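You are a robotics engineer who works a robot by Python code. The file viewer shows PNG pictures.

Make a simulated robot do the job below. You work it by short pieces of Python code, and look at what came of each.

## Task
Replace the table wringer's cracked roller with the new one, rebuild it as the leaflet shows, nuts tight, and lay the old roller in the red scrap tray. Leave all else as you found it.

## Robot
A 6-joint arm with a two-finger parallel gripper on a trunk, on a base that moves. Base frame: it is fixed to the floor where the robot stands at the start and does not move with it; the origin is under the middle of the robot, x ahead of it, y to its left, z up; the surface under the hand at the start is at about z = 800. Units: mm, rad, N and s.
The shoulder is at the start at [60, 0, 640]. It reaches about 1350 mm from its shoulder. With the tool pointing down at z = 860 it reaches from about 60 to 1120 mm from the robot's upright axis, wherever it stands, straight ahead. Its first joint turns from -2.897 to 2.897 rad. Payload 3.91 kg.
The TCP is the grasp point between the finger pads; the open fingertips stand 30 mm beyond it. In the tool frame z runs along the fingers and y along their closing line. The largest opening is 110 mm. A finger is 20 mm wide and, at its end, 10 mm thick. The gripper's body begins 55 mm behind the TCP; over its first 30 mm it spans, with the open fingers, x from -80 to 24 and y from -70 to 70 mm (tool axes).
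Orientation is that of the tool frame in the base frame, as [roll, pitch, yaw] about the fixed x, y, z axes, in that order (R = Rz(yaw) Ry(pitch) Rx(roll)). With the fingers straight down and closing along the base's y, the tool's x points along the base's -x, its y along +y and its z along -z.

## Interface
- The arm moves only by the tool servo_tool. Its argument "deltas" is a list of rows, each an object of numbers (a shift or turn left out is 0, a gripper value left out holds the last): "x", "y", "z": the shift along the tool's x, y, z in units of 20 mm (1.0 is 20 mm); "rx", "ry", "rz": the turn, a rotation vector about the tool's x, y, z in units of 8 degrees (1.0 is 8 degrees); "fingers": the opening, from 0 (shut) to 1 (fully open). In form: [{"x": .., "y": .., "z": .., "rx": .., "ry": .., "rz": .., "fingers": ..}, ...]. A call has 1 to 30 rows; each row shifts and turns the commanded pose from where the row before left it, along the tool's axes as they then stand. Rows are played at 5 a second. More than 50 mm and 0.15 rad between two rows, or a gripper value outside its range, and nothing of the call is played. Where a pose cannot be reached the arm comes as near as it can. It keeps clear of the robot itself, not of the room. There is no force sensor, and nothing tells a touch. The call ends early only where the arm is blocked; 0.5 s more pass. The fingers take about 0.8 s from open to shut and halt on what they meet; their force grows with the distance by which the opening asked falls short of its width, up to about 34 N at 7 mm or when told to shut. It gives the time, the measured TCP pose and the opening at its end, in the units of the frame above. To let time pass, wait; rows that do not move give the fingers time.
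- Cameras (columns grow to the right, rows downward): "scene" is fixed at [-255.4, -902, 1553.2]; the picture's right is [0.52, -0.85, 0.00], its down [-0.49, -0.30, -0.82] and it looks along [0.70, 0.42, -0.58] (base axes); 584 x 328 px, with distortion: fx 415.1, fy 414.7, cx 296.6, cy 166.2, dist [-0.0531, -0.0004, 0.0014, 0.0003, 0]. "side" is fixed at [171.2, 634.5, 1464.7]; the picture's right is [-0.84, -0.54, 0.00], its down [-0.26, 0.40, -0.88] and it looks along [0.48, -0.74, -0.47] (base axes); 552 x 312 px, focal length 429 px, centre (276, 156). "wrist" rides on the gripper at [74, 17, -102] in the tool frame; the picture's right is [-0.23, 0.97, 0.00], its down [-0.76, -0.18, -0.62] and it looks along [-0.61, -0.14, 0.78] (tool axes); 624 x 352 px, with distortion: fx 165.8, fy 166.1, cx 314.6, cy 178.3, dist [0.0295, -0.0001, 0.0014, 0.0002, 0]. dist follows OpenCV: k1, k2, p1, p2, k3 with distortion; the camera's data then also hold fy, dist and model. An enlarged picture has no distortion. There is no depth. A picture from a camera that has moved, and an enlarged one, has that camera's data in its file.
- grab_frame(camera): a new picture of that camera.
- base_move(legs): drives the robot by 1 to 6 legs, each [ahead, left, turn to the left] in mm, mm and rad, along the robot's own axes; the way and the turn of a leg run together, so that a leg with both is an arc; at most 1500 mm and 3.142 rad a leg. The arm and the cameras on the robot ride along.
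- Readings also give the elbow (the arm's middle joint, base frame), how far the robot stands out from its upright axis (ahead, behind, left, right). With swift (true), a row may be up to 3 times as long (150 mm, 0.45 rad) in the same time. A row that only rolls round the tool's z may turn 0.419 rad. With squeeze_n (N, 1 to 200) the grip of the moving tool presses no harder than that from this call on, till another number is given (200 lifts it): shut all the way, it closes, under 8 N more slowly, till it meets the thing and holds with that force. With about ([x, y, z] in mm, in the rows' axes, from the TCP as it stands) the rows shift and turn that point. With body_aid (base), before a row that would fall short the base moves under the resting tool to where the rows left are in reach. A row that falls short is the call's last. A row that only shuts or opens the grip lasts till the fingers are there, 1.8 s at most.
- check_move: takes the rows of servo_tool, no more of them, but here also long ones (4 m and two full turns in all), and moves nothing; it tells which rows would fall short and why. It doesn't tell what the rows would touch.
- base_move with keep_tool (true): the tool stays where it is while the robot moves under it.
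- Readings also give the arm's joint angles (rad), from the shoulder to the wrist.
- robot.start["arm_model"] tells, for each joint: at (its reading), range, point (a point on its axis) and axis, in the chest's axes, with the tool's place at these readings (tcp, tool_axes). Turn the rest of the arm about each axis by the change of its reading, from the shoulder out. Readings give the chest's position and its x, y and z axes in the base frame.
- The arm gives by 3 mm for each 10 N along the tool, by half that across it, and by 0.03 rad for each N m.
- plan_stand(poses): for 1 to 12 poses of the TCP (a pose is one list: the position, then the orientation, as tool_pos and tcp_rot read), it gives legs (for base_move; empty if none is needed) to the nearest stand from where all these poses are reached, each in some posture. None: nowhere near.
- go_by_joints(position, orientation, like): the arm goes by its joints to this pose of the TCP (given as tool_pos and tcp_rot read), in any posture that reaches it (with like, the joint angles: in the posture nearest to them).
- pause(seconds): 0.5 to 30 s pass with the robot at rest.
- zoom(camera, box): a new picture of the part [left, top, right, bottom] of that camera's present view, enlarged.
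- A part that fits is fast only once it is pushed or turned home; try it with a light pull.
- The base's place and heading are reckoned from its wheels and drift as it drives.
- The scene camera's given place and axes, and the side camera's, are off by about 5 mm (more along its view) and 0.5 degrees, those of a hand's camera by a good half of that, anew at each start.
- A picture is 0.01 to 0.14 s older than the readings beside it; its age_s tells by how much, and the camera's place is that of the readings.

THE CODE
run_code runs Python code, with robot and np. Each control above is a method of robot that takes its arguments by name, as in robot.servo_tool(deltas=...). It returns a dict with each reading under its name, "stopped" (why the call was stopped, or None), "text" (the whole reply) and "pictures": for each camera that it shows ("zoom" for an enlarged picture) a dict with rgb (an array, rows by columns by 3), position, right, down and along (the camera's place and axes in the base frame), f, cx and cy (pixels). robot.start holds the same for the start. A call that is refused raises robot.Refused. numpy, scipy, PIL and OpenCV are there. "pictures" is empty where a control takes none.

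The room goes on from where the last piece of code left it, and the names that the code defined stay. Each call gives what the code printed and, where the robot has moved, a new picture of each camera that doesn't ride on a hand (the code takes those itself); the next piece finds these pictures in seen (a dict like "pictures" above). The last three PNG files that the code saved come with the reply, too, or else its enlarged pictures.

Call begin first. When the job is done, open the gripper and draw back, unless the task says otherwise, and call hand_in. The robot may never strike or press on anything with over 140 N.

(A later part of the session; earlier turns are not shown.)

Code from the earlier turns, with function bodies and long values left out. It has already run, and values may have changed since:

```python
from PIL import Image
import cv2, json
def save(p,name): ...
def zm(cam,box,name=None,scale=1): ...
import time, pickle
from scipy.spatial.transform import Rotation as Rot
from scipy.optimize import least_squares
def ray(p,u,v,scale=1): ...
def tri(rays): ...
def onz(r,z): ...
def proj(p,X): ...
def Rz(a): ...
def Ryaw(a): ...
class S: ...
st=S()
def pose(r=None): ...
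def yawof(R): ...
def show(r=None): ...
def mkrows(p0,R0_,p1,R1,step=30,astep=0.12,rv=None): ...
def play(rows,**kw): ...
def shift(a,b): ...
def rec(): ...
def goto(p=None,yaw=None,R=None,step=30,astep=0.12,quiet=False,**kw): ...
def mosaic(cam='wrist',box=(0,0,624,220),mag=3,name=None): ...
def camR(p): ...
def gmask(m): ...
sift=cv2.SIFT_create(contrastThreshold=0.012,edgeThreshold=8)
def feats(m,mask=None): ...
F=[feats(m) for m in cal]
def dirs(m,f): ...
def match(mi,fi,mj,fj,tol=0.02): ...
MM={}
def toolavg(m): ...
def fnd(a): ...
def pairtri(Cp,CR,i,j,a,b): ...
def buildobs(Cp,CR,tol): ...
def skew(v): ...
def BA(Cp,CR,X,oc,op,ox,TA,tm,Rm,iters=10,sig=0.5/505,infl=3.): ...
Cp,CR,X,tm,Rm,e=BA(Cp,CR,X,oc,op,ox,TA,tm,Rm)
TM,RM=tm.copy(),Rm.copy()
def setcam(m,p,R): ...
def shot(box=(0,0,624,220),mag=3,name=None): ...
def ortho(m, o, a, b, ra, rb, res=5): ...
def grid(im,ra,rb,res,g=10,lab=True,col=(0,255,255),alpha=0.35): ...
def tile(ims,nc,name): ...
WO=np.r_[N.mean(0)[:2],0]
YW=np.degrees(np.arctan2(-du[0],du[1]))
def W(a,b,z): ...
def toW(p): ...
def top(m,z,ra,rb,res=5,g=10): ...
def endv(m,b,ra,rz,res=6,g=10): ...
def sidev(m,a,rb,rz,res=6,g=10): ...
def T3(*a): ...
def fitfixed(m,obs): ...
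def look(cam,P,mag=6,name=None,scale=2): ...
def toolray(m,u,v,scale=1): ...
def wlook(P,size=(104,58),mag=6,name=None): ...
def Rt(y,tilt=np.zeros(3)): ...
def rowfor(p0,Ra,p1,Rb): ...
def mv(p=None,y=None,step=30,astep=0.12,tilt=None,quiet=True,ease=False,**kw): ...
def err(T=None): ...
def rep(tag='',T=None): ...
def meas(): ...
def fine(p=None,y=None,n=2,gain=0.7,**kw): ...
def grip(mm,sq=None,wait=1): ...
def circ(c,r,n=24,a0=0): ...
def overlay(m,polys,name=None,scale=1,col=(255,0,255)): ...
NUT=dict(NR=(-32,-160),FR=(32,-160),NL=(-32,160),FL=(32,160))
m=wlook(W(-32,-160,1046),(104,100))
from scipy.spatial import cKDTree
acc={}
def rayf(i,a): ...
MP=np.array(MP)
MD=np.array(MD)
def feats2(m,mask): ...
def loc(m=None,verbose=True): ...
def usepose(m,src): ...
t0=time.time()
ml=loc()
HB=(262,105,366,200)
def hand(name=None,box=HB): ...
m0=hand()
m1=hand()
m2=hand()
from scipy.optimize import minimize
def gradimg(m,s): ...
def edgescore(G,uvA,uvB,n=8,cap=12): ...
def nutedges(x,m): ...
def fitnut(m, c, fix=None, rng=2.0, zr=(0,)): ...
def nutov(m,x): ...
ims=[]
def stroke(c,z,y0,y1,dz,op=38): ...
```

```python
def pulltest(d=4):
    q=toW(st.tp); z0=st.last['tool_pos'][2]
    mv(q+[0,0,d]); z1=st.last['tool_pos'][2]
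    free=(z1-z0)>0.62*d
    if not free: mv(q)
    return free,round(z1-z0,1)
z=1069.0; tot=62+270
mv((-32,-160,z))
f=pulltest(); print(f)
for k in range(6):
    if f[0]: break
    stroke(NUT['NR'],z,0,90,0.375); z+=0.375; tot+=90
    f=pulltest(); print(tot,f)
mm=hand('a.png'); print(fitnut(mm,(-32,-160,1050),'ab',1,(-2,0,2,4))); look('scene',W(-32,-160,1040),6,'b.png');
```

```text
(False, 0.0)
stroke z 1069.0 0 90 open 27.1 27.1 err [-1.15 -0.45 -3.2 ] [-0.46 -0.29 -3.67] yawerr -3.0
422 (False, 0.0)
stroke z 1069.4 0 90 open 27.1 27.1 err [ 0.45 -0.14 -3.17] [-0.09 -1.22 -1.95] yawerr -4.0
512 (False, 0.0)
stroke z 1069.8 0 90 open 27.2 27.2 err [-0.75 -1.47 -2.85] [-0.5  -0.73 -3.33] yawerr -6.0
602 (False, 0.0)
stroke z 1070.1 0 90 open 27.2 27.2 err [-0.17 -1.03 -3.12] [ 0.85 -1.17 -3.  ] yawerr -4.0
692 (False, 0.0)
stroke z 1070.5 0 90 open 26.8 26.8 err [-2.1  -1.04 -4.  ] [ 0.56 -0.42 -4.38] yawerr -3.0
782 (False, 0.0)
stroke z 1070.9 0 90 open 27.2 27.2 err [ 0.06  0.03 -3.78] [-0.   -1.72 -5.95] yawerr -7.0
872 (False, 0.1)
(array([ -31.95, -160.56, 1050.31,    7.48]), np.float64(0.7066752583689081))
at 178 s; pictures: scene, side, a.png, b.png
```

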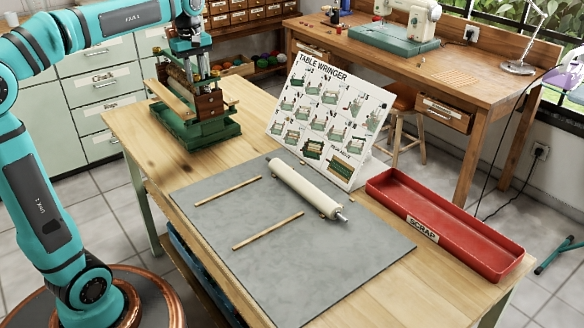

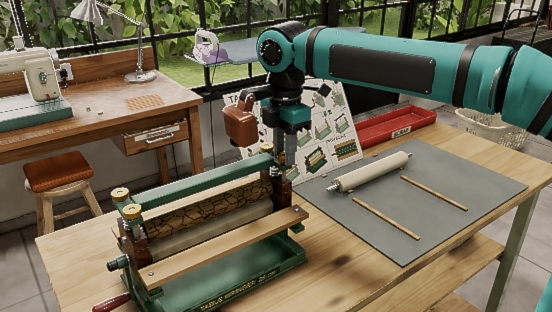

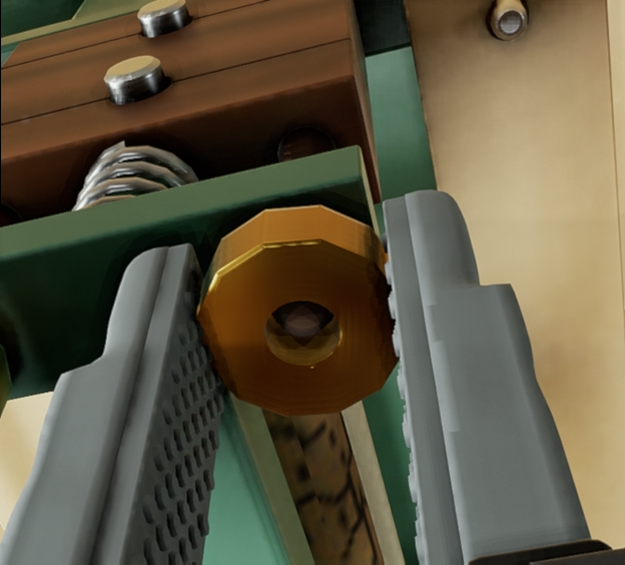

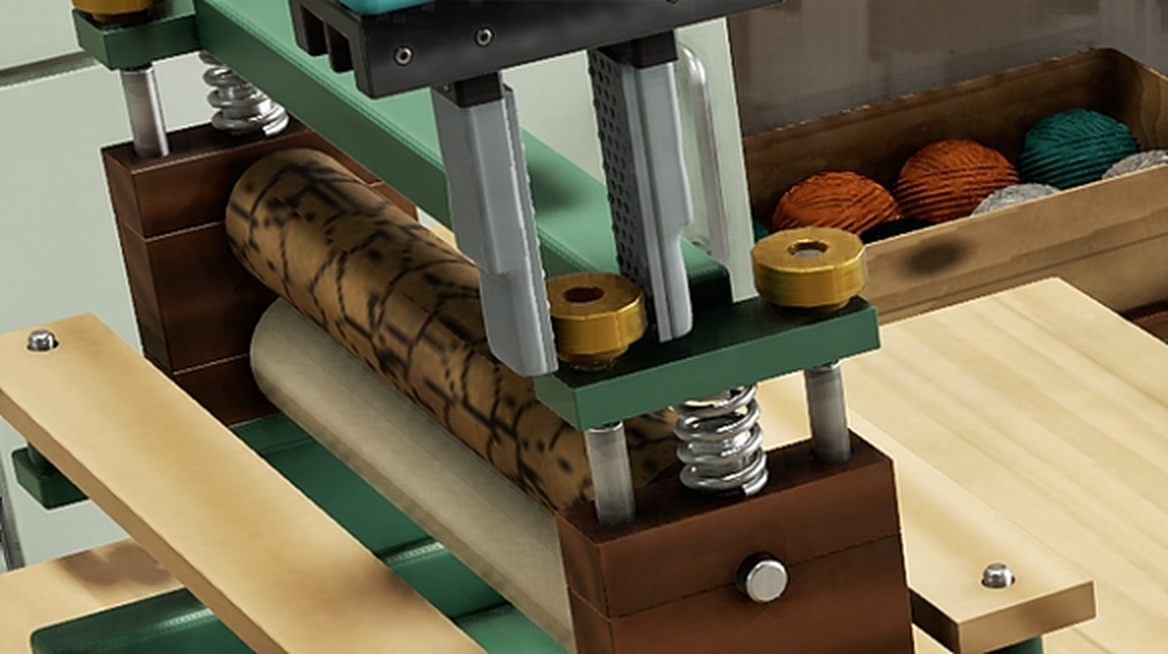

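```python
print(st.last['text'])
grip(38); rep()
def sync():
    e,r=err(meas()); st.bp=st.bp+e; st.br=st.br+r*0.7
sync(); print(st.bp,st.br)
fine((-32,-160,1075),90,n=1)
ml=loc(); rep('loc',ml['T'])
mm=usepose(hand(),ml); x,s=fitnut(mm,(-32,-160,1050),None,1,(-2,0,2)); print(x,s)
Image.fromarray(nutov(mm,x)).save('a.png'); look('scene',W(-32,-160,1040),6,'b.png'); look('side',W(-32,-160,1040),6,'c.png');
```

```text
time_s: 177.9
tool_pos: [584.4, -33.6, 1065.4]
tcp_rot: [-3.14, -0.002, -1.952]
opening: 27.2
joint angles: [0.061, -0.12, 0.0, 1.703, -0.003, 1.555, -1.251]
elbow: [37.1, 1.1, 1237.1]
joints allow a turn about the tool's z of: [4.189, -1.745]
robot x, y, heading: [3.4, -1.3, -0.003]
stands out: [667.0, 305.0, 305.0, 305.0]
chest position: [60.5, -1.2, 639.7]
chest axes: [[1.0, 0.0, -0.0022], [0.0, 1.0, 0.0007], [0.0022, -0.0007, 1.0]]
 tgt [ -32.   -160.   1071.25] y 90.0 err [-1.84  2.4  -5.25] mrad [-4.   -1.6   2.03] open 38.3 j6 -1.255
[ 1.76  1.72 -4.04] [-0.  0.  0.]
fine tgt [ -32. -160. 1075.] y 90.0 err [-0.35 -0.26 -0.7 ] mrad [ 1.88 -4.03  3.76] open 38.3 j6 -1.262
loc n 290 inl 199 med 0.64 corr [-0.19 -0.63  0.71] [ 0.08 -0.86 -1.31] sd [0.15 0.13 0.12]
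loc tgt [ -32. -160. 1075.] y 90.0 err [-0.54 -0.89  0.01] mrad [ 1.95 -4.9   2.45] open 38.3 j6 -1.262
[ -32.05 -160.66 1051.37    8.22] 0.7943688830178385
at 180 s; pictures: scene, side, a.png, b.png, c.png
```

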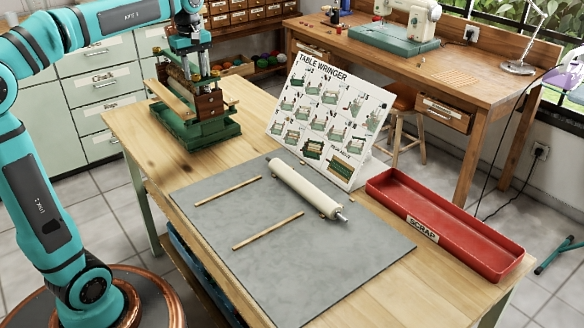

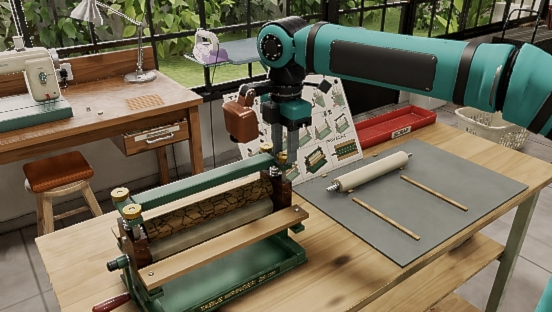

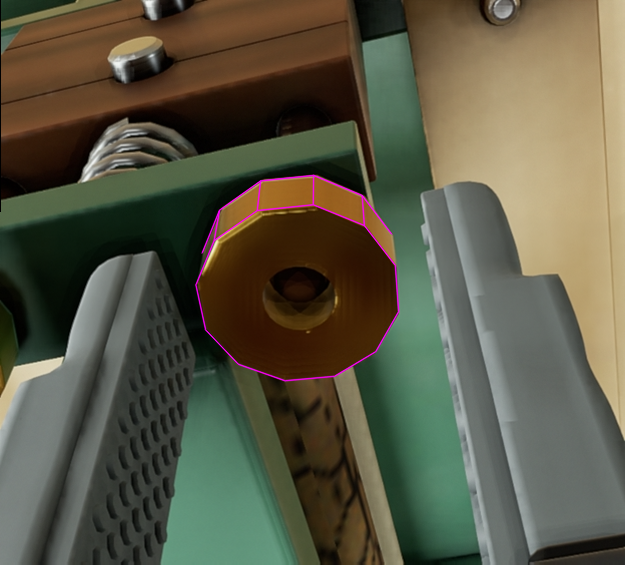

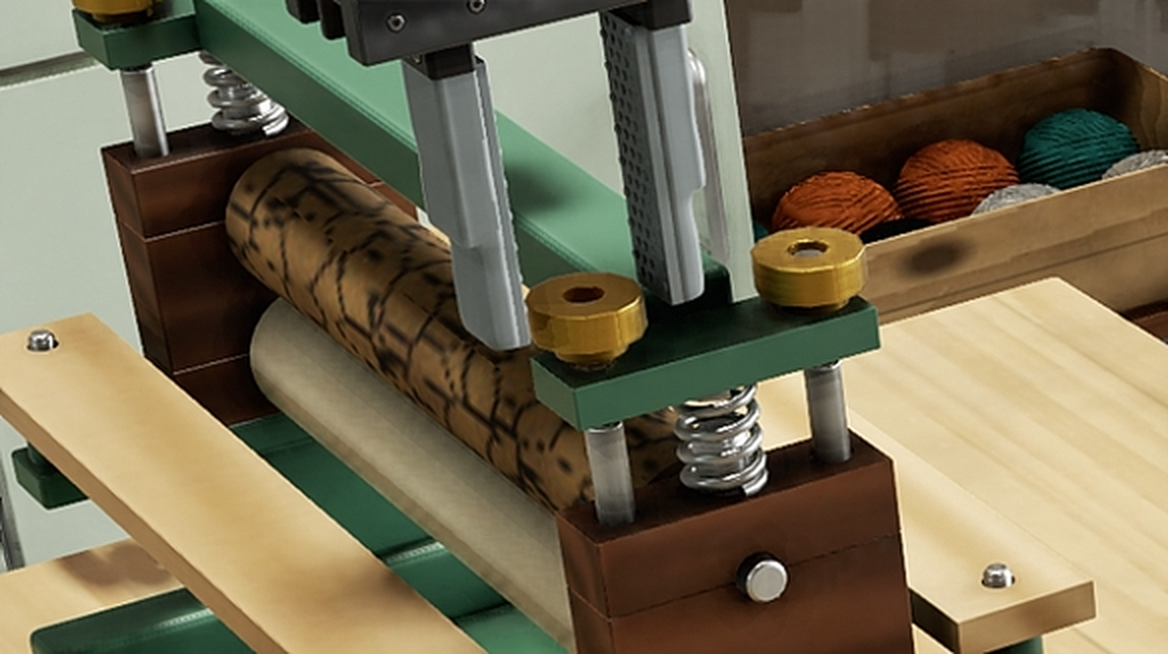

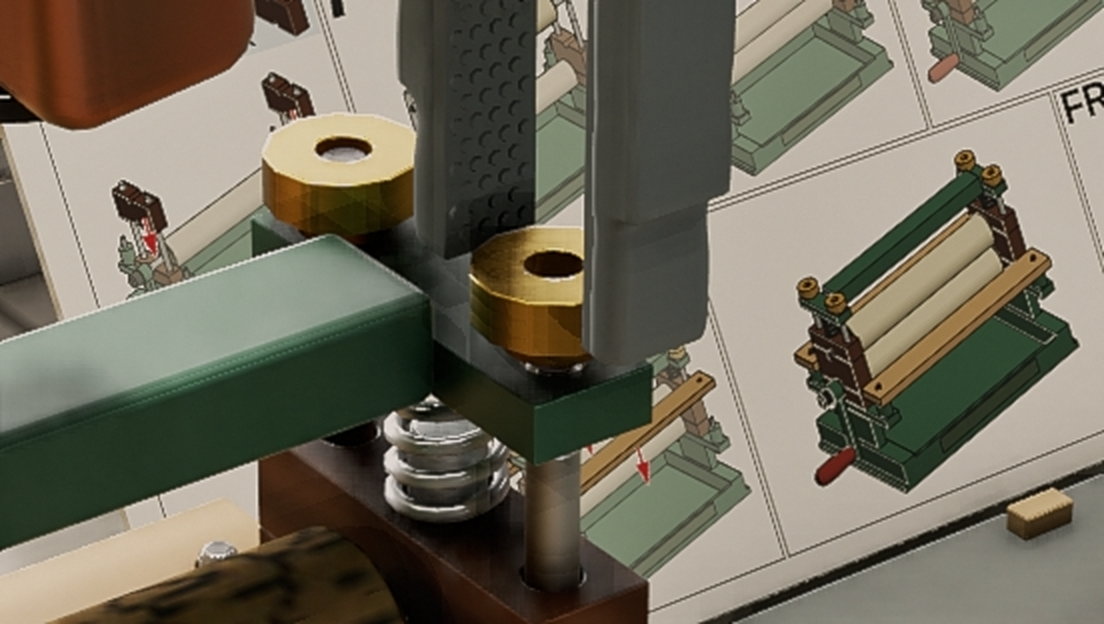

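```python
def longstroke(c,z,y0,y1,dz,op=40,pull=True):
    fine((c[0],c[1],z+1.5),y0,n=1,astep=0.15); fine((c[0],c[1],z),n=1)
    o0=grip(0,wait=1)
    mv((c[0],c[1],z+dz),y1,astep=0.12); rep('end (o0 %.1f)'%o0)
    if pull:
        z0=st.last['tool_pos'][2]; mv((c[0],c[1],z+dz+4)); d=st.last['tool_pos'][2]-z0; print('pull',round(d,1))
        if d>2.4: return True
    grip(op); sync(); return False
fine((-32,-160,1078),90,n=1); grip(40)
print(longstroke(NUT['NR'],1075.5,-140,170,1.3))
mm=hand(); x,s=fitnut(mm,(-32,-160,1052.5),None,1,(-2,0,2)); print(x,s)
Image.fromarray(nutov(mm,x)).save('a.png'); look('scene',W(-32,-160,1040),6,'b.png');
```

```text
fine tgt [ -32. -160. 1078.] y 90.0 err [-1.13 -0.09  0.46] mrad [ 3.5  -3.94 -4.67] open 38.3 j6 -1.253
fine tgt [ -32. -160. 1077.] y -140.0 err [0.2  0.47 0.43] mrad [ 1.63 -1.22 -1.65] open 40.0 j6 2.758
fine tgt [ -32.  -160.  1075.5] y -140.0 err [0.29 0.97 0.56] mrad [ 1.91 -0.3  -1.78] open 40.0 j6 2.759
end (o0 27.0) tgt [ -32.  -160.  1076.8] y 170.0 err [ 1.38 -0.31 -0.2 ] mrad [-2.9  -1.52  0.76] open 27.0 j6 -2.653
pull 0.0
False
[ -31.94 -159.97 1052.17    9.28] 0.7977141762038265
at 202 s; pictures: scene, side, a.png, b.png
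```

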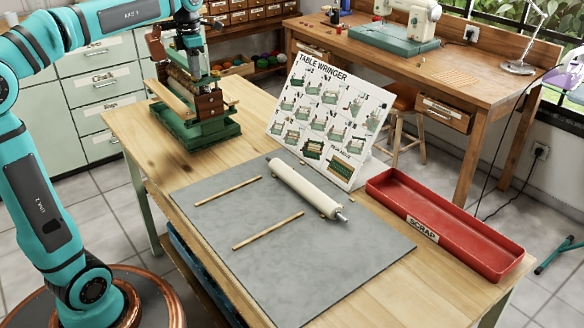

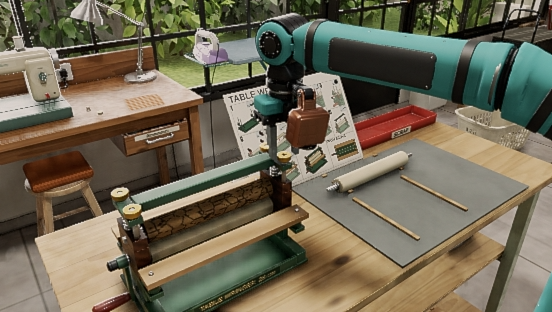

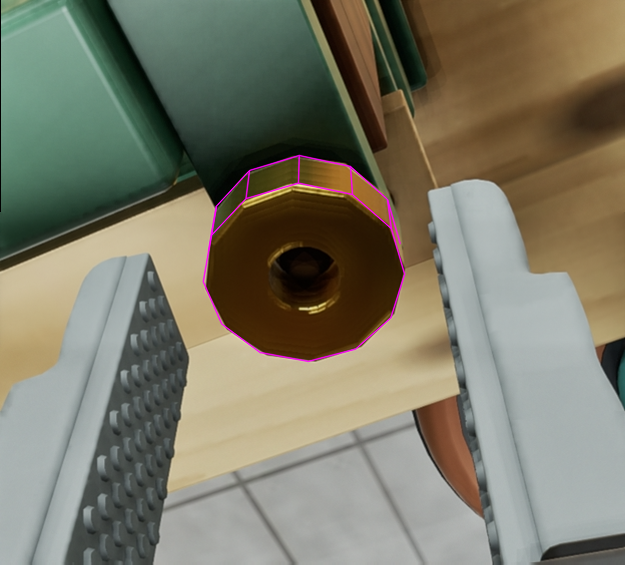

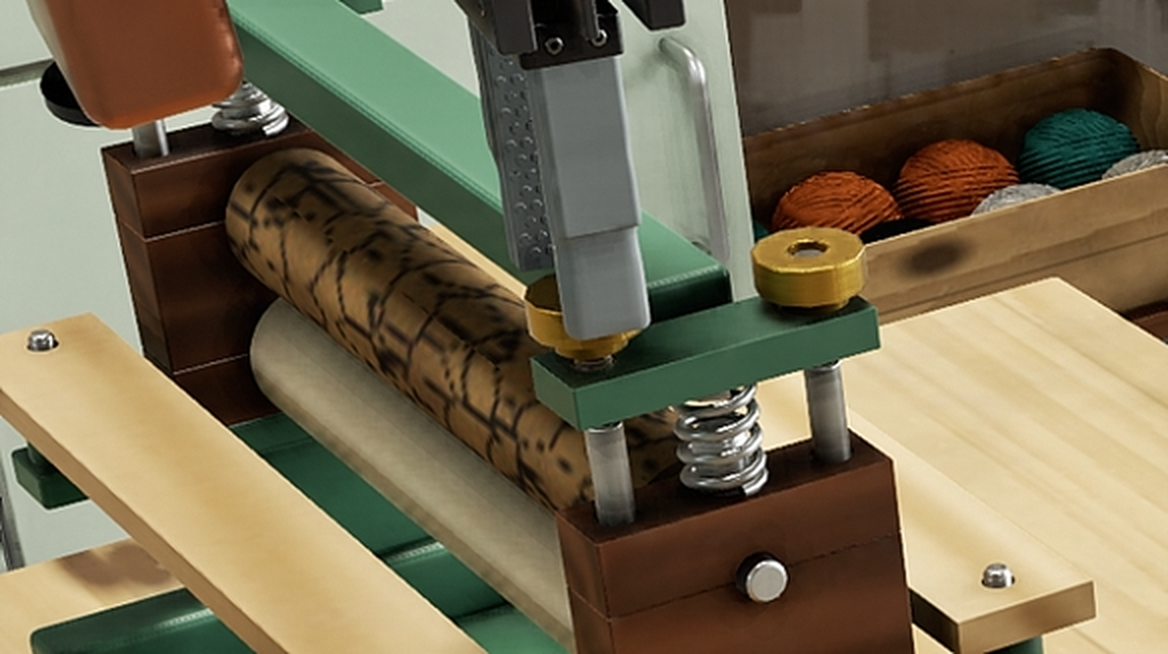

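```python
tot=1182; z=1076.0
for k in range(3):
    fr=longstroke(NUT['NR'],z,-140,170,1.3); tot+=310; z+=1.0; print(tot,fr)
    if fr: break
mm=hand(); x,s=fitnut(mm,(-32,-160,1047.5+tot/240+(4 if fr else 0)),None,1,(-2,0,2)); print(x,s)
Image.fromarray(nutov(mm,x)).save('a.png'); look('scene',W(-32,-160,1040),6,'b.png'); look('side',W(-32,-160,1040),6,'c.png');
```

```text
fine tgt [ -32.  -160.  1077.5] y -140.0 err [ 0.88 -0.65 -0.94] mrad [-3.5  -1.47 -1.79] open 40.1 j6 2.761
fine tgt [ -32. -160. 1076.] y -140.0 err [-1.04 -0.52 -1.07] mrad [-2.6  -0.52 -2.32] open 40.1 j6 2.759
end (o0 27.0) tgt [ -32.  -160.  1077.3] y 170.0 err [-0.26 -0.53 -0.5 ] mrad [2.9  1.53 6.76] open 27.0 j6 -2.66
pull 2.5
1492 True
[ -33.45 -160.72 1053.72    1.16] 0.7157765414905382
at 224 s; pictures: scene, side, a.png, b.png, c.png
```

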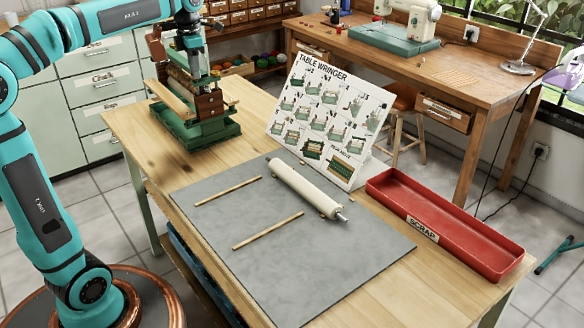

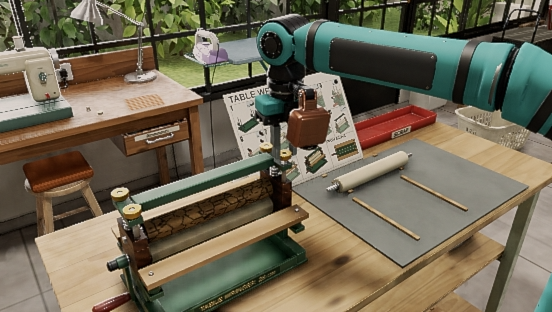

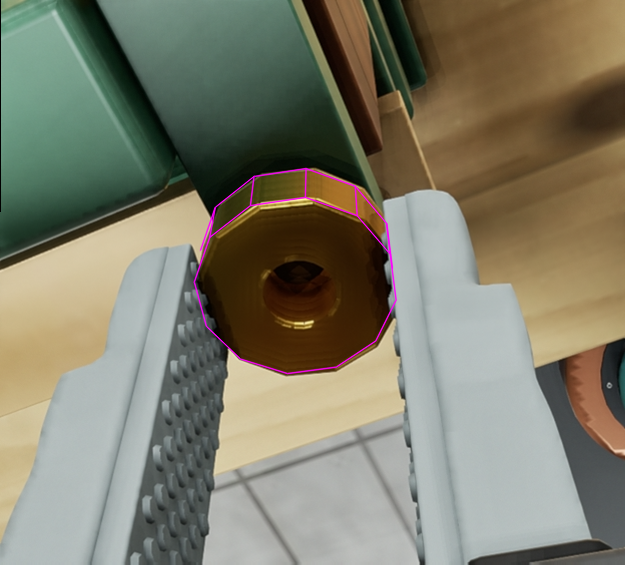

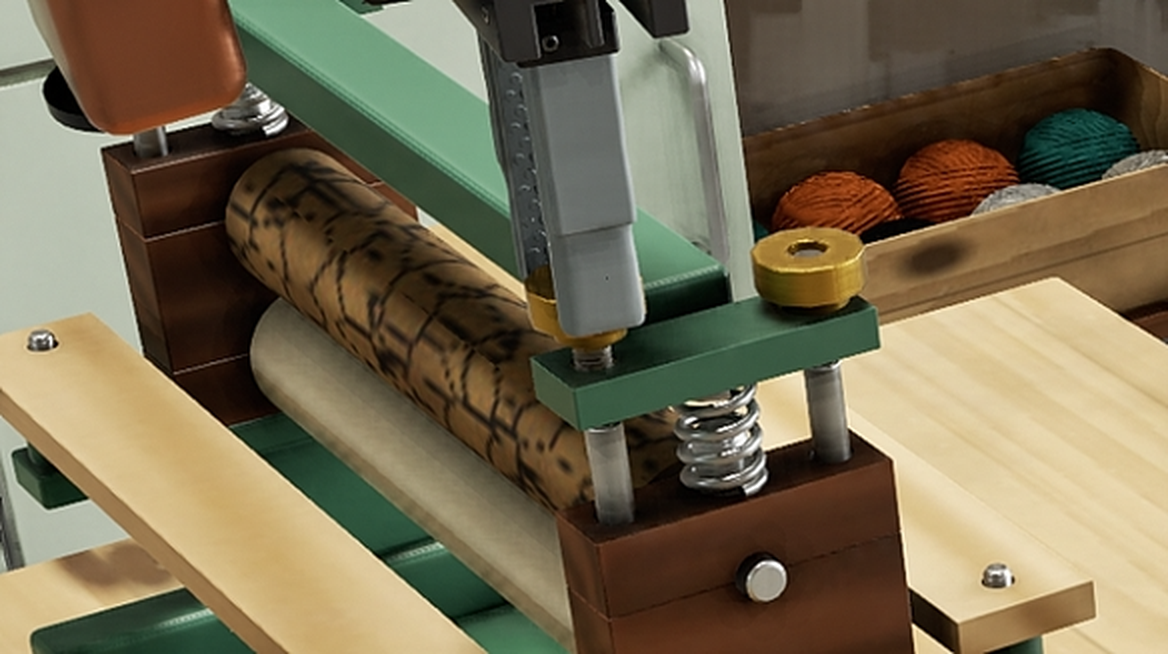

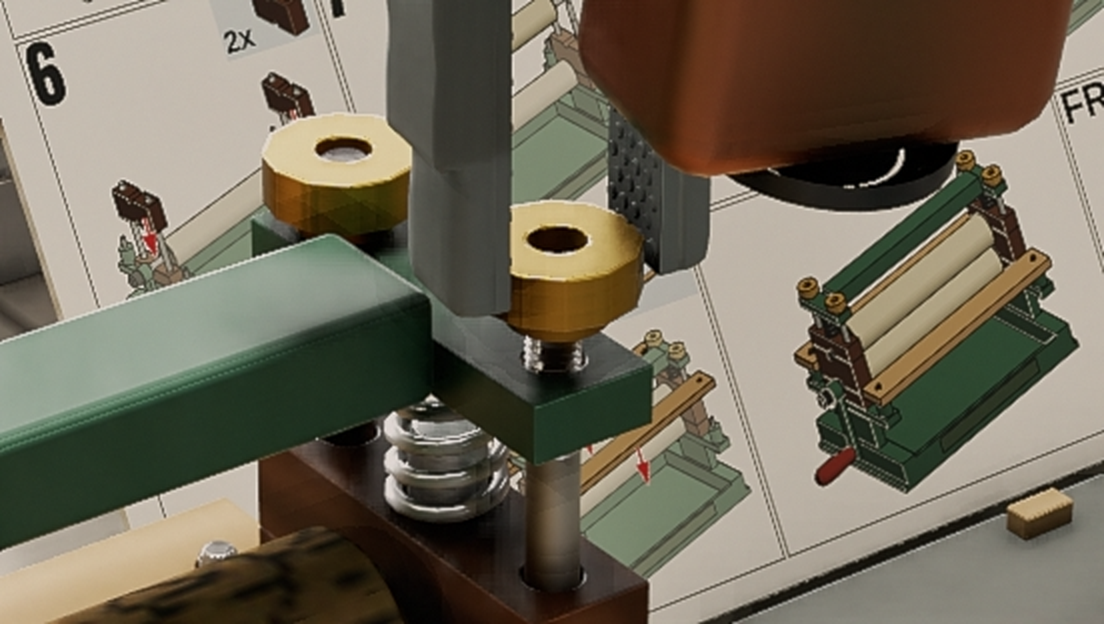

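```python
for dz in (3,4,5,20):
    z0=st.last['tool_pos'][2]; mv(toW(st.tp)+[0,0,dz],step=8); d=st.last['tool_pos'][2]-z0; print(dz,round(d,1),st.last['opening'])
    if d<dz*0.4: break
mv(None,90); rep()
mm=hand(); x,s=fitnut(mm,toW(mm['T'][0])-[0,0,23],None,1,(-2,0,2)); print(x,s,'in tool',mm['T'][1].T@(W(*x[:3])-mm['T'][0]))
Image.fromarray(nutov(mm,x)).save('a.png'); look('scene',W(-32,-160,1055),6,'b.png'); look('side',W(-32,-160,1055),6,'c.png');
```

```text
3 2.5 27.0
4 5.3 27.0
5 4.3 27.0
20 20.0 27.0
 tgt [ -32.  -160.  1113.3] y 90.0 err [ 0.22 -1.74 -0.6 ] mrad [-2.02  6.59  5.02] open 27.0 j6 -1.264
[ -31.56 -162.64 1088.85    8.14] 0.6865994369457091 in tool [ 0.7   0.01 23.81]
at 230 s; pictures: scene, side, a.png, b.png, c.png
```

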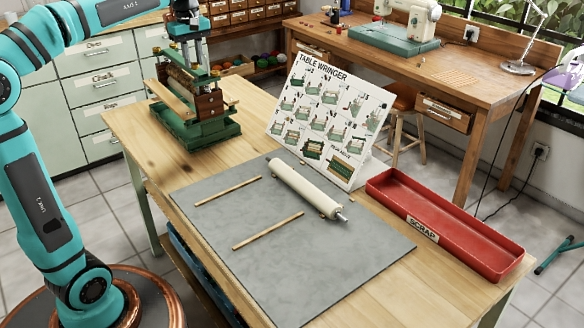

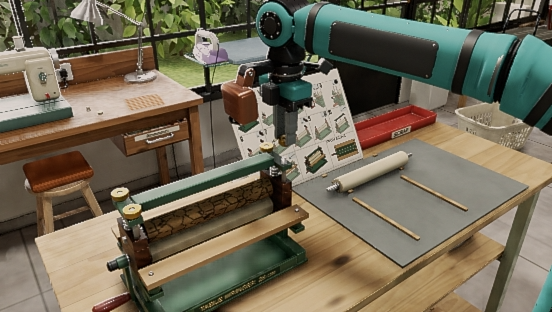

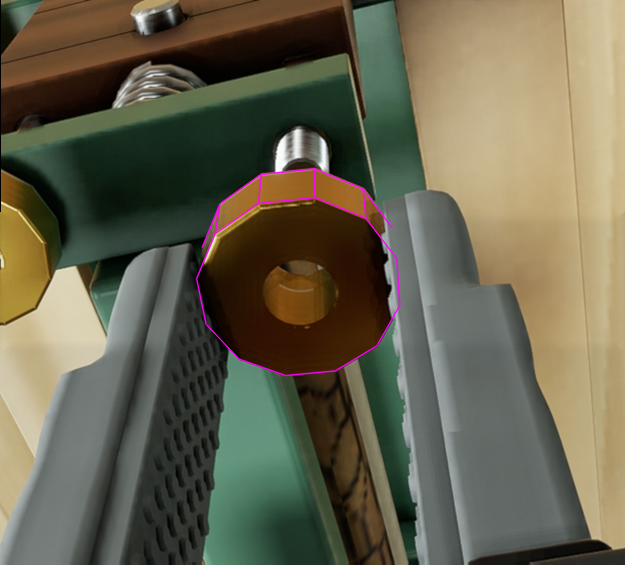

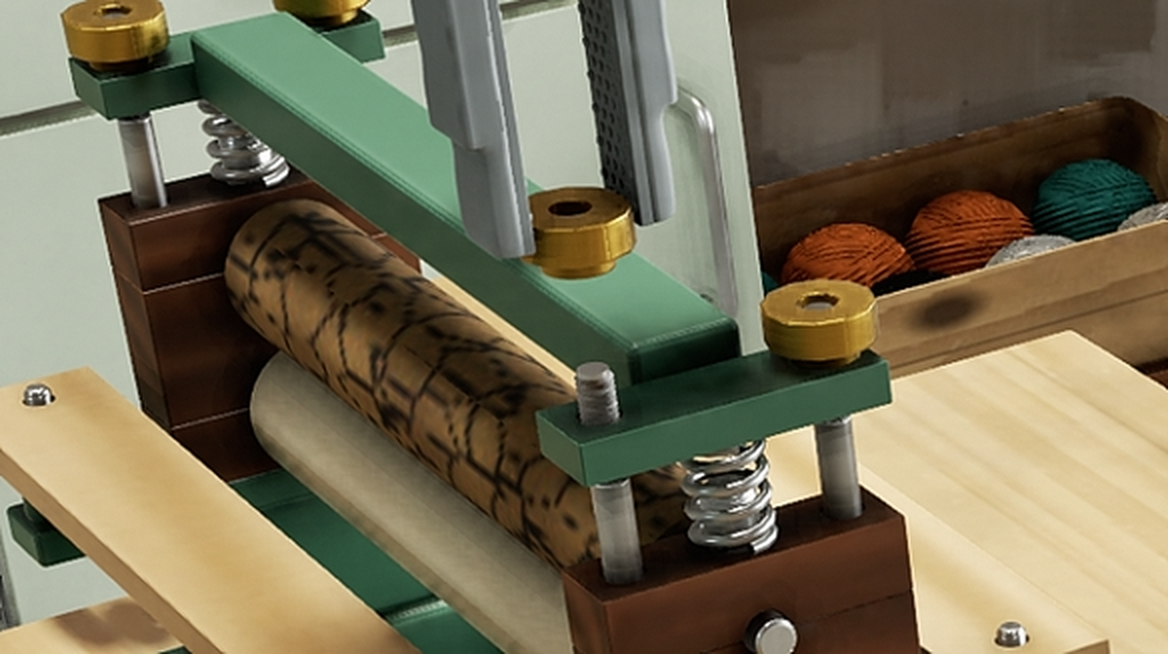

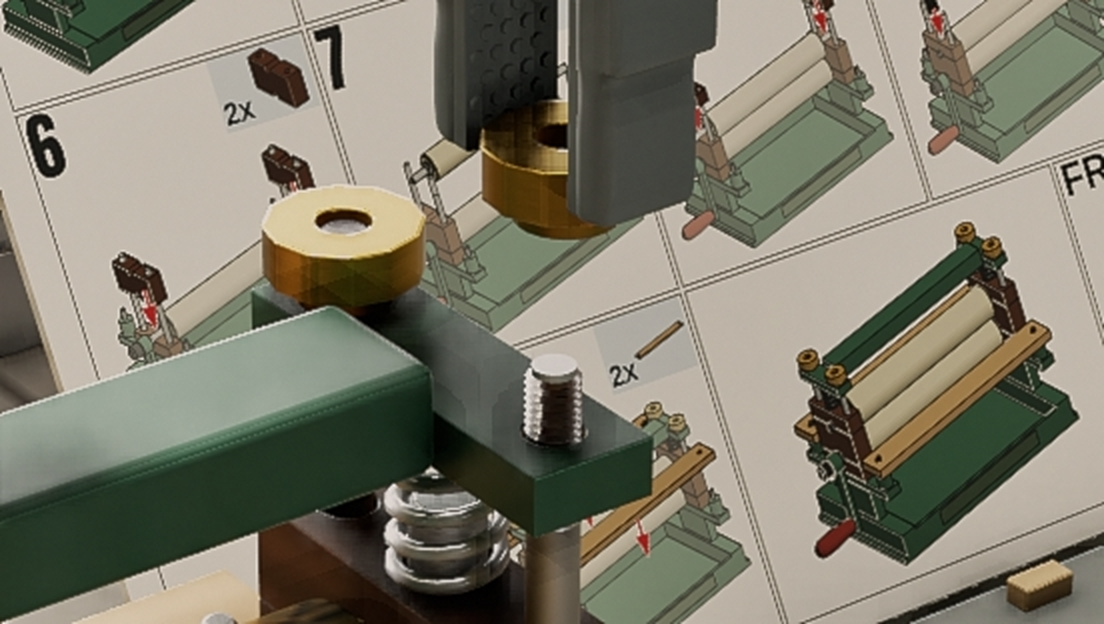

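```python
PARK=dict(NR=(-180,-770),FR=(-120,-770),NL=(-180,-840),FL=(-120,-840))
def carry(p,y=None,zsafe=1130,step=45):
    q=toW(st.tp)
    if q[2]<zsafe: mv((q[0],q[1],zsafe),step=step,ease=True)
    mv((p[0],p[1],max(zsafe,q[2])),y,step=step,ease=True,astep=0.14)
    if p[2]!=toW(st.tp)[2]: mv(p,step=step,ease=True)
def intool(mm,x): return mm['T'][1].T@(W(*x[:3])-mm['T'][0])
carry((*PARK['NR'],862),0); fine(n=2)
mv((*PARK['NR'],846),step=8); rep()
look('scene',W(*PARK['NR'],815),6,'a.png')
mv((*PARK['NR'],842.3),step=3); rep()
look('scene',W(*PARK['NR'],815),6,'b.png');
```

```text
fine tgt [-180. -770.  862.] y 0.0 err [-0.17 -0.19  0.63] mrad [-2.3  -2.93 -3.86] open 27.0 j6 -0.906
 tgt [-180. -770.  846.] y 0.0 err [-0.4 -1.1  0.6] mrad [ 0.59 -3.   -3.36] open 27.0 j6 -0.906
 tgt [-180.  -770.   842.3] y 0.0 err [-0.34 -0.97  4.3 ] mrad [-0.59 -1.   -2.37] open 27.0 j6 -0.904
at 242 s; pictures: scene, side, a.png, b.png
```

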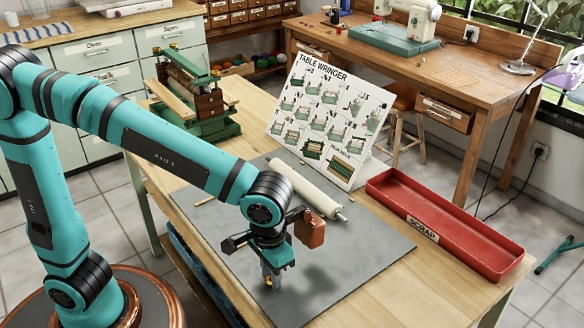

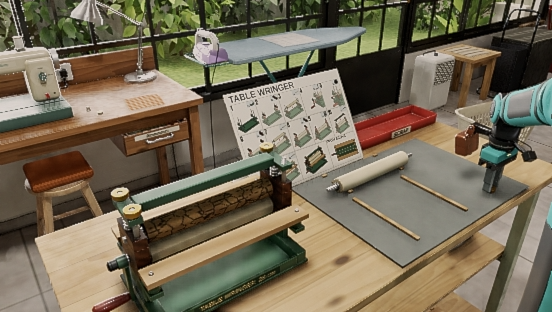

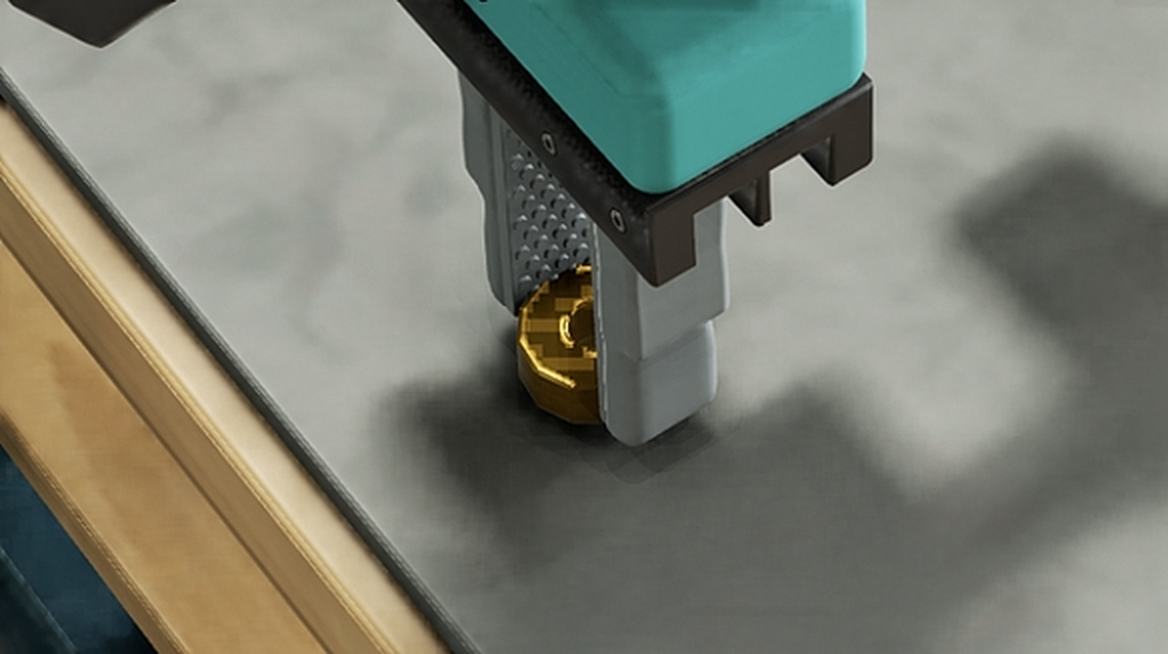

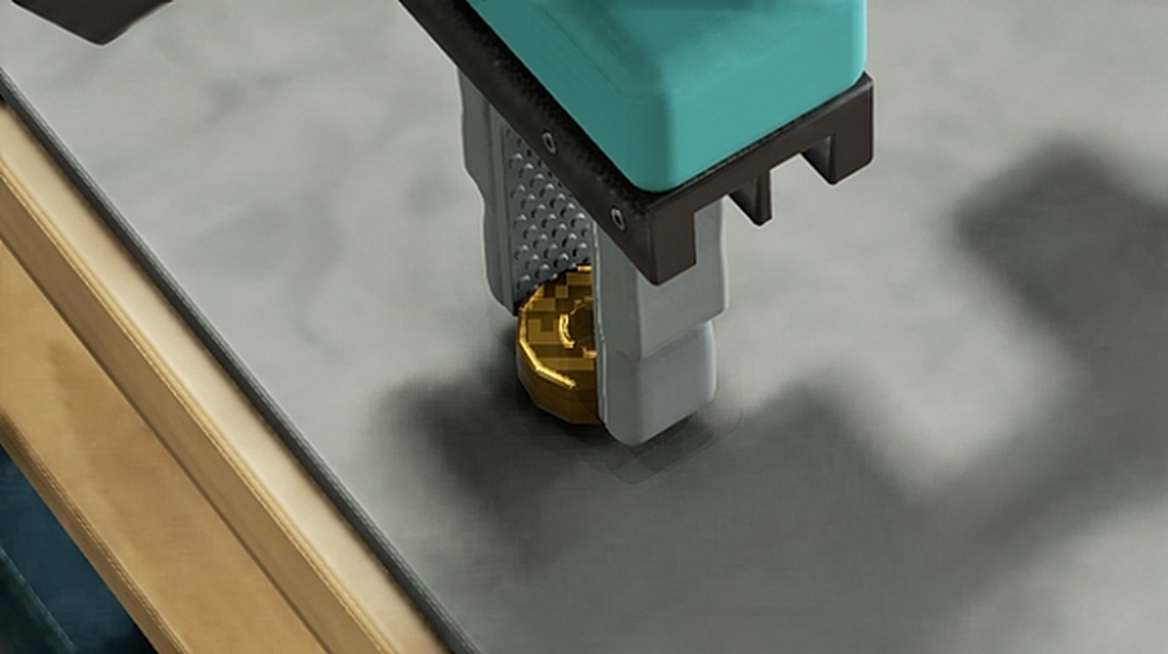

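```python
mv((*PARK['NR'],845),step=3); rep()
grip(42); rep(); sync()
fine((*PARK['NR'],860),n=1)
mm=hand(); x,s=fitnut(mm,(*PARK['NR'],822),None,2,(-2,0,2)); print(x,s)
ims=[nutov(mm,x)]
fine(None,-90,n=1)
mm=hand(); x,s=fitnut(mm,(*PARK['NR'],822),None,2,(-2,0,2)); print(x,s); ims.append(nutov(mm,x))
tile(ims,2,'a.png')
```

```text
tgt [-180. -770.  845.] y 0.0 err [-0.25 -0.93  1.6 ] mrad [-0.59  1.   -2.37] open 27.0 j6 -0.902
 tgt [-180. -770.  845.] y 0.0 err [-0.45 -0.69  0.6 ] mrad [-0.59  1.   -2.37] open 42.2 j6 -0.904
fine tgt [-180. -770.  860.] y 0.0 err [0.08 0.79 0.56] mrad [0.59 3.64 2.93] open 42.2 j6 -0.908
[-181.12 -770.52  822.55    9.12] 0.672236706782684
fine tgt [-180. -770.  860.] y -90.0 err [ 0.28 -0.34  1.37] mrad [ 2.02 -1.13  3.85] open 42.2 j6 0.658
[-180.11 -771.15  823.75    6.82] 0.6831543165362471
at 249 s; pictures: scene, side, a.png
```

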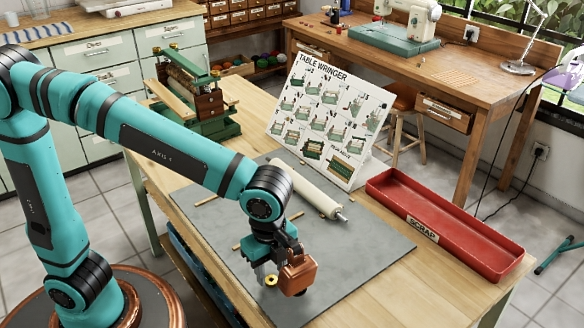

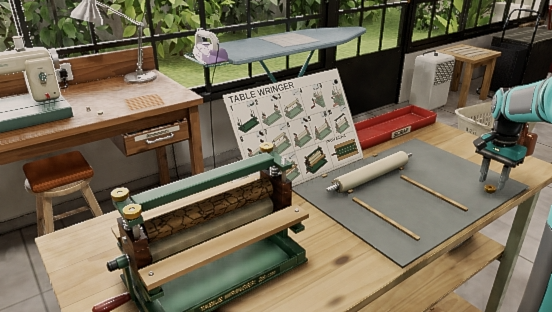

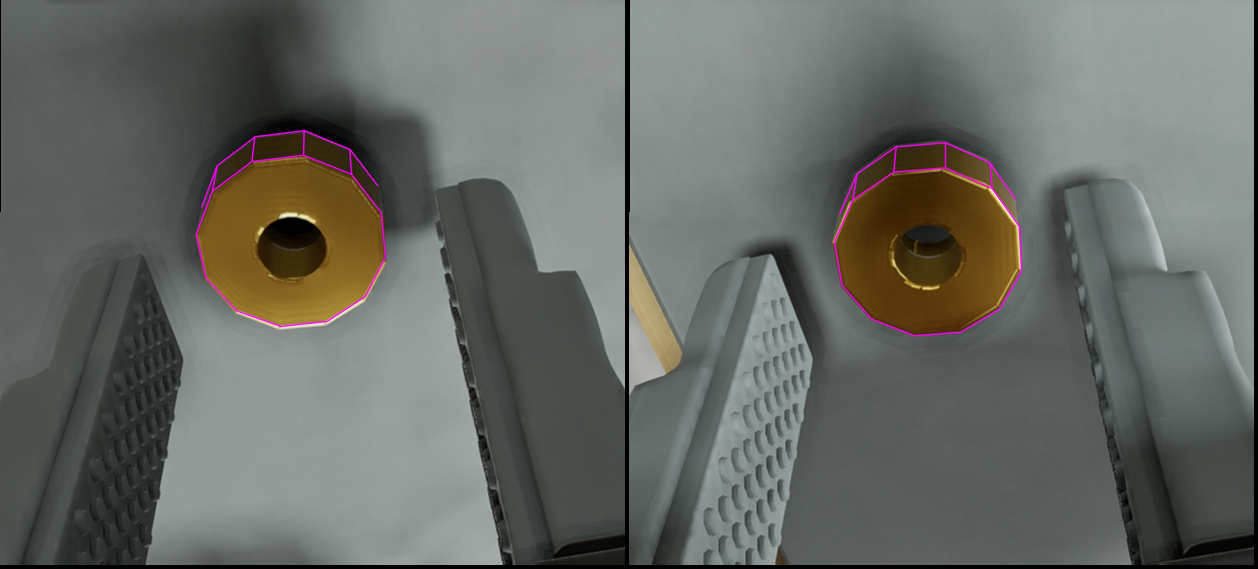

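```python
SHORT=dict(NR=(0,90),FL=(0,90),FR=(-90,0),NL=(-90,0))
def qfine(p=None,y=None,**kw):
    mv(p,y,**kw); e,r=err(meas()); st.bp=st.bp+0.7*e; st.br=st.br+0.6*r; mv()
def shortstroke(c,z,y0,y1,dz,op=38,sq=None):
    qfine((c[0],c[1],z),y0,astep=0.15); e0=err()[0]@Rz(YW)
    o0=grip(0,sq,wait=1)
    mv((c[0],c[1],z+dz),y1,astep=0.1); e1,r1=err()
    print('short z %.1f'%z,y0,y1,'open',o0,st.last['opening'],'err',e0,e1@Rz(YW),'yawerr %.1f'%(r1[2]*1000))
    grip(op); sync()
def yrange():
    j6=st.last['joint angles'][-1]; yc=st.ty+np.degrees(j6); return round(yc-157),round(yc+153)
def nutpic(k,zg,name=None,zr=(-2,0,2)):
    mm=hand(); x,s=fitnut(mm,(*NUT[k],zg),None,1,zr); print('nut',k,x,round(s,2)); return nutov(mm,x)
def loosen(k,n=7):
    c=NUT[k]; y0,y1=SHORT[k]
    carry((*c,1090),y0); grip(40); fine(n=2); ims=[nutpic(k,1047.5)]
    mv((*c,1068),step=10)
    for i in range(n): shortstroke(c,1068+i*0.375,y0,y1,0.375)
    fine((*c,1079),n=1); grip(40); ims.append(nutpic(k,1047.5+n*.375)); tile(ims,2,'a.png')
loosen('FL'); look('side',W(*NUT['FL'],1040),6,'b.png');
```

```text
fine tgt [  32.  160. 1090.] y 0.0 err [-0.62  0.51  0.35] mrad [-0.97  0.28  0.78] open 39.8 j6 0.709
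nut FL [  32.67  159.7  1046.65   27.68] 0.8
short z 1068.0 0 90 open 29.0 29.0 err [ 0.1  -0.69  0.6 ] [ 1.74 -0.47 -0.38] yawerr 0.0
short z 1068.4 0 90 open 28.6 28.6 err [ 0.19  0.74 -0.58] [-0.42 -2.08 -1.45] yawerr -4.0
short z 1068.8 0 90 open 29.0 29.0 err [-0.09  0.63 -0.95] [-0.94 -1.85  0.38] yawerr 0.0
short z 1069.1 0 90 open 29.0 29.0 err [-0.86 -0.96 -1.12] [-1.16 -0.76 -1.1 ] yawerr -7.0
short z 1069.5 0 90 open 28.9 28.9 err [-0.17 -0.26  0.7 ] [-0.17 -0.8   0.03] yawerr -1.0
short z 1069.9 0 90 open 28.8 28.8 err [ 1.77  1.37 -0.17] [ 0.64 -0.69 -0.95] yawerr -1.0
short z 1070.2 0 90 open 28.8 28.8 err [-0.47  0.49 -0.15] [-0.4  -1.32  0.47] yawerr -4.0
fine tgt [  32.  160. 1079.] y 90.0 err [ 0.45 -0.34  1.09] mrad [ 5.96 -2.2   5.54] open 37.9 j6 -0.869
nut FL [  31.87  159.22 1050.96    2.99] 0.74
at 325 s; pictures: scene, side, a.png, b.png
```

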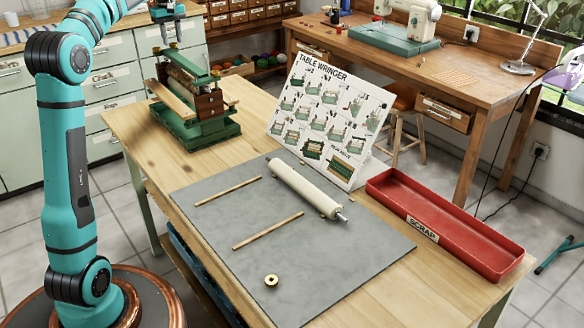

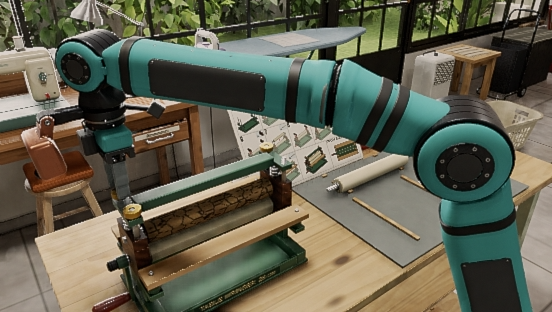

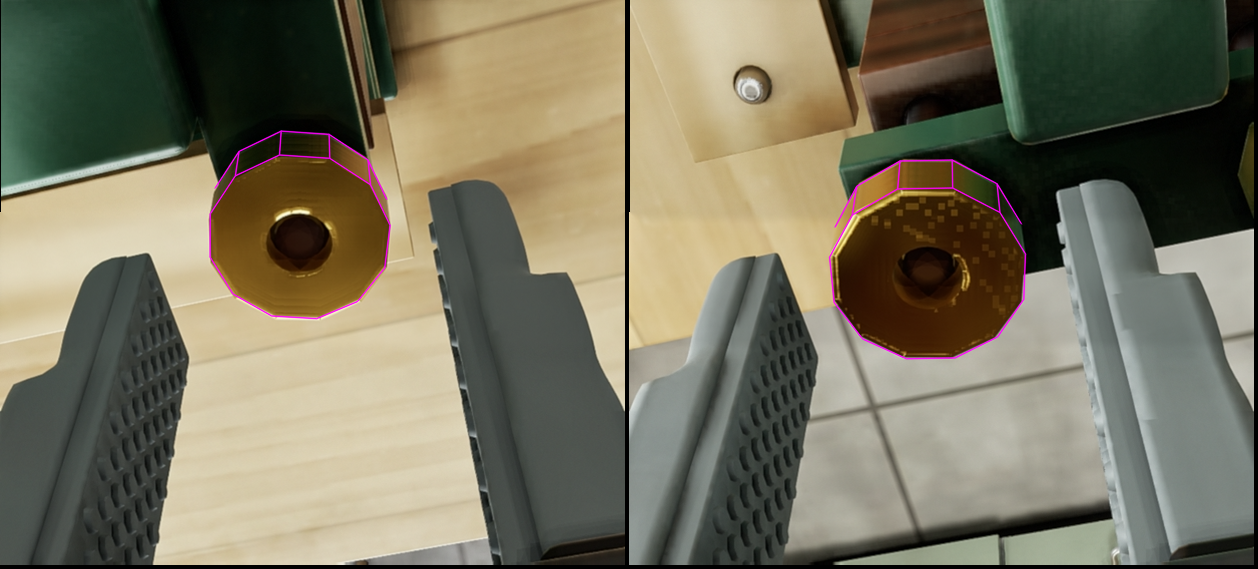

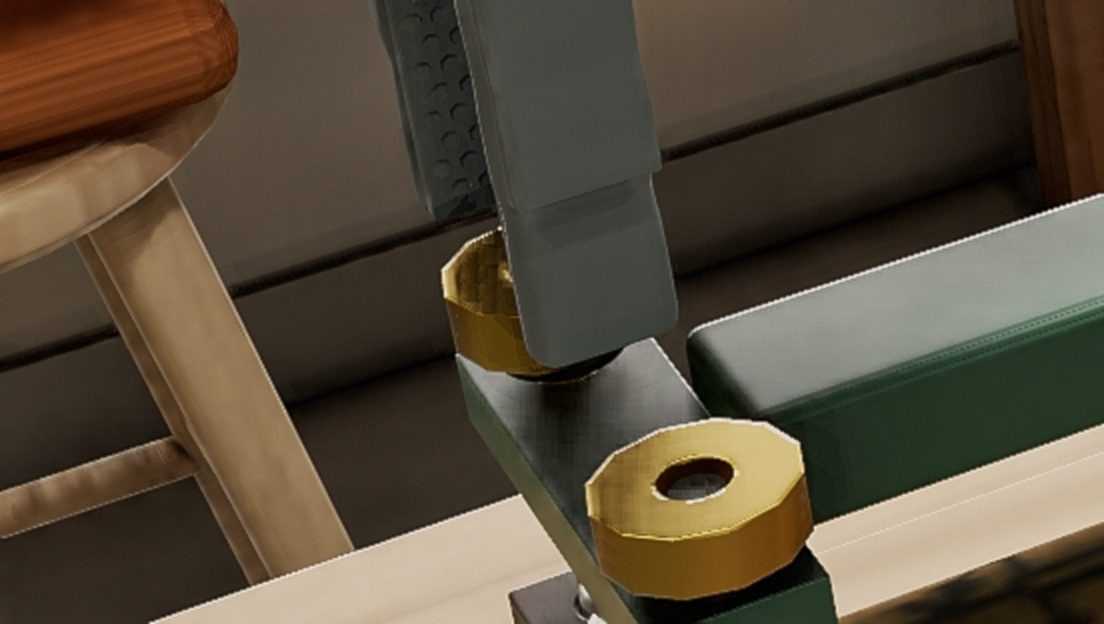

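```python
def unscrew(k,tot):
    c=NUT[k]; y0,y1=yrange(); print(y0,y1); z=1075.3
    for i in range(5):
        qfine((*c,z+2),y0,astep=0.15); qfine((*c,z)); o0=grip(0,wait=1)
        mv((*c,z+1.3),y1,astep=0.12); tot+=y1-y0; rep('tot %d (o0 %.1f)'%(tot,o0))
        if tot>1150:
            z0=st.last['tool_pos'][2]; mv((*c,z+6)); d=st.last['tool_pos'][2]-z0; print('pull',round(d,1))
            if d>2.2: break
        grip(40); sync(); z+=0.5
    else: return False
    for dz in (4,5,20):
        z0=st.last['tool_pos'][2]; mv(toW(st.tp)+[0,0,dz],step=8); d=st.last['tool_pos'][2]-z0; print(dz,round(d,1),st.last['opening'])
        if d<dz*0.4: return False
    mv(None,45); mm=hand(); x,s=fitnut(mm,toW(mm['T'][0])-[0,0,23],None,1,(-2,0,2)); st.inh=intool(mm,x); print('in tool',st.inh,s)
    Image.fromarray(nutov(mm,x)).save('a.png'); return True
print(unscrew('FL',630)); look('side',W(*NUT['FL'],1055),6,'b.png');
```

```text
-117 193
tot 940 (o0 27.1) tgt [  32.   160.  1076.6] y 193.0 err [-0.03 -0.63 -1.4 ] mrad [ 5.08 -6.01  0.35] open 27.1 j6 -2.662
tot 1250 (o0 27.3) tgt [  32.   160.  1077.1] y 193.0 err [ 0.05 -0.28 -1.1 ] mrad [-2.    1.59 -1.66] open 27.3 j6 -2.66
pull 0.0
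tot 1560 (o0 27.1) tgt [  32.   160.  1077.6] y 193.0 err [-1.42 -0.1   0.6 ] mrad [ 0.01 -7.18 -3.67] open 27.1 j6 -2.656
pull 1.1
tot 1870 (o0 27.2) tgt [  32.   160.  1078.1] y 193.0 err [-1.2  -0.66 -2.4 ] mrad [5.22 2.24 1.33] open 27.2 j6 -2.663
pull 4.8
4 4.7 27.2
5 4.5 27.2
20 21.5 27.2
in tool [-0.16 -0.01 24.15] 0.6715084278618639
True
at 420 s; pictures: scene, side, a.png, b.png
```

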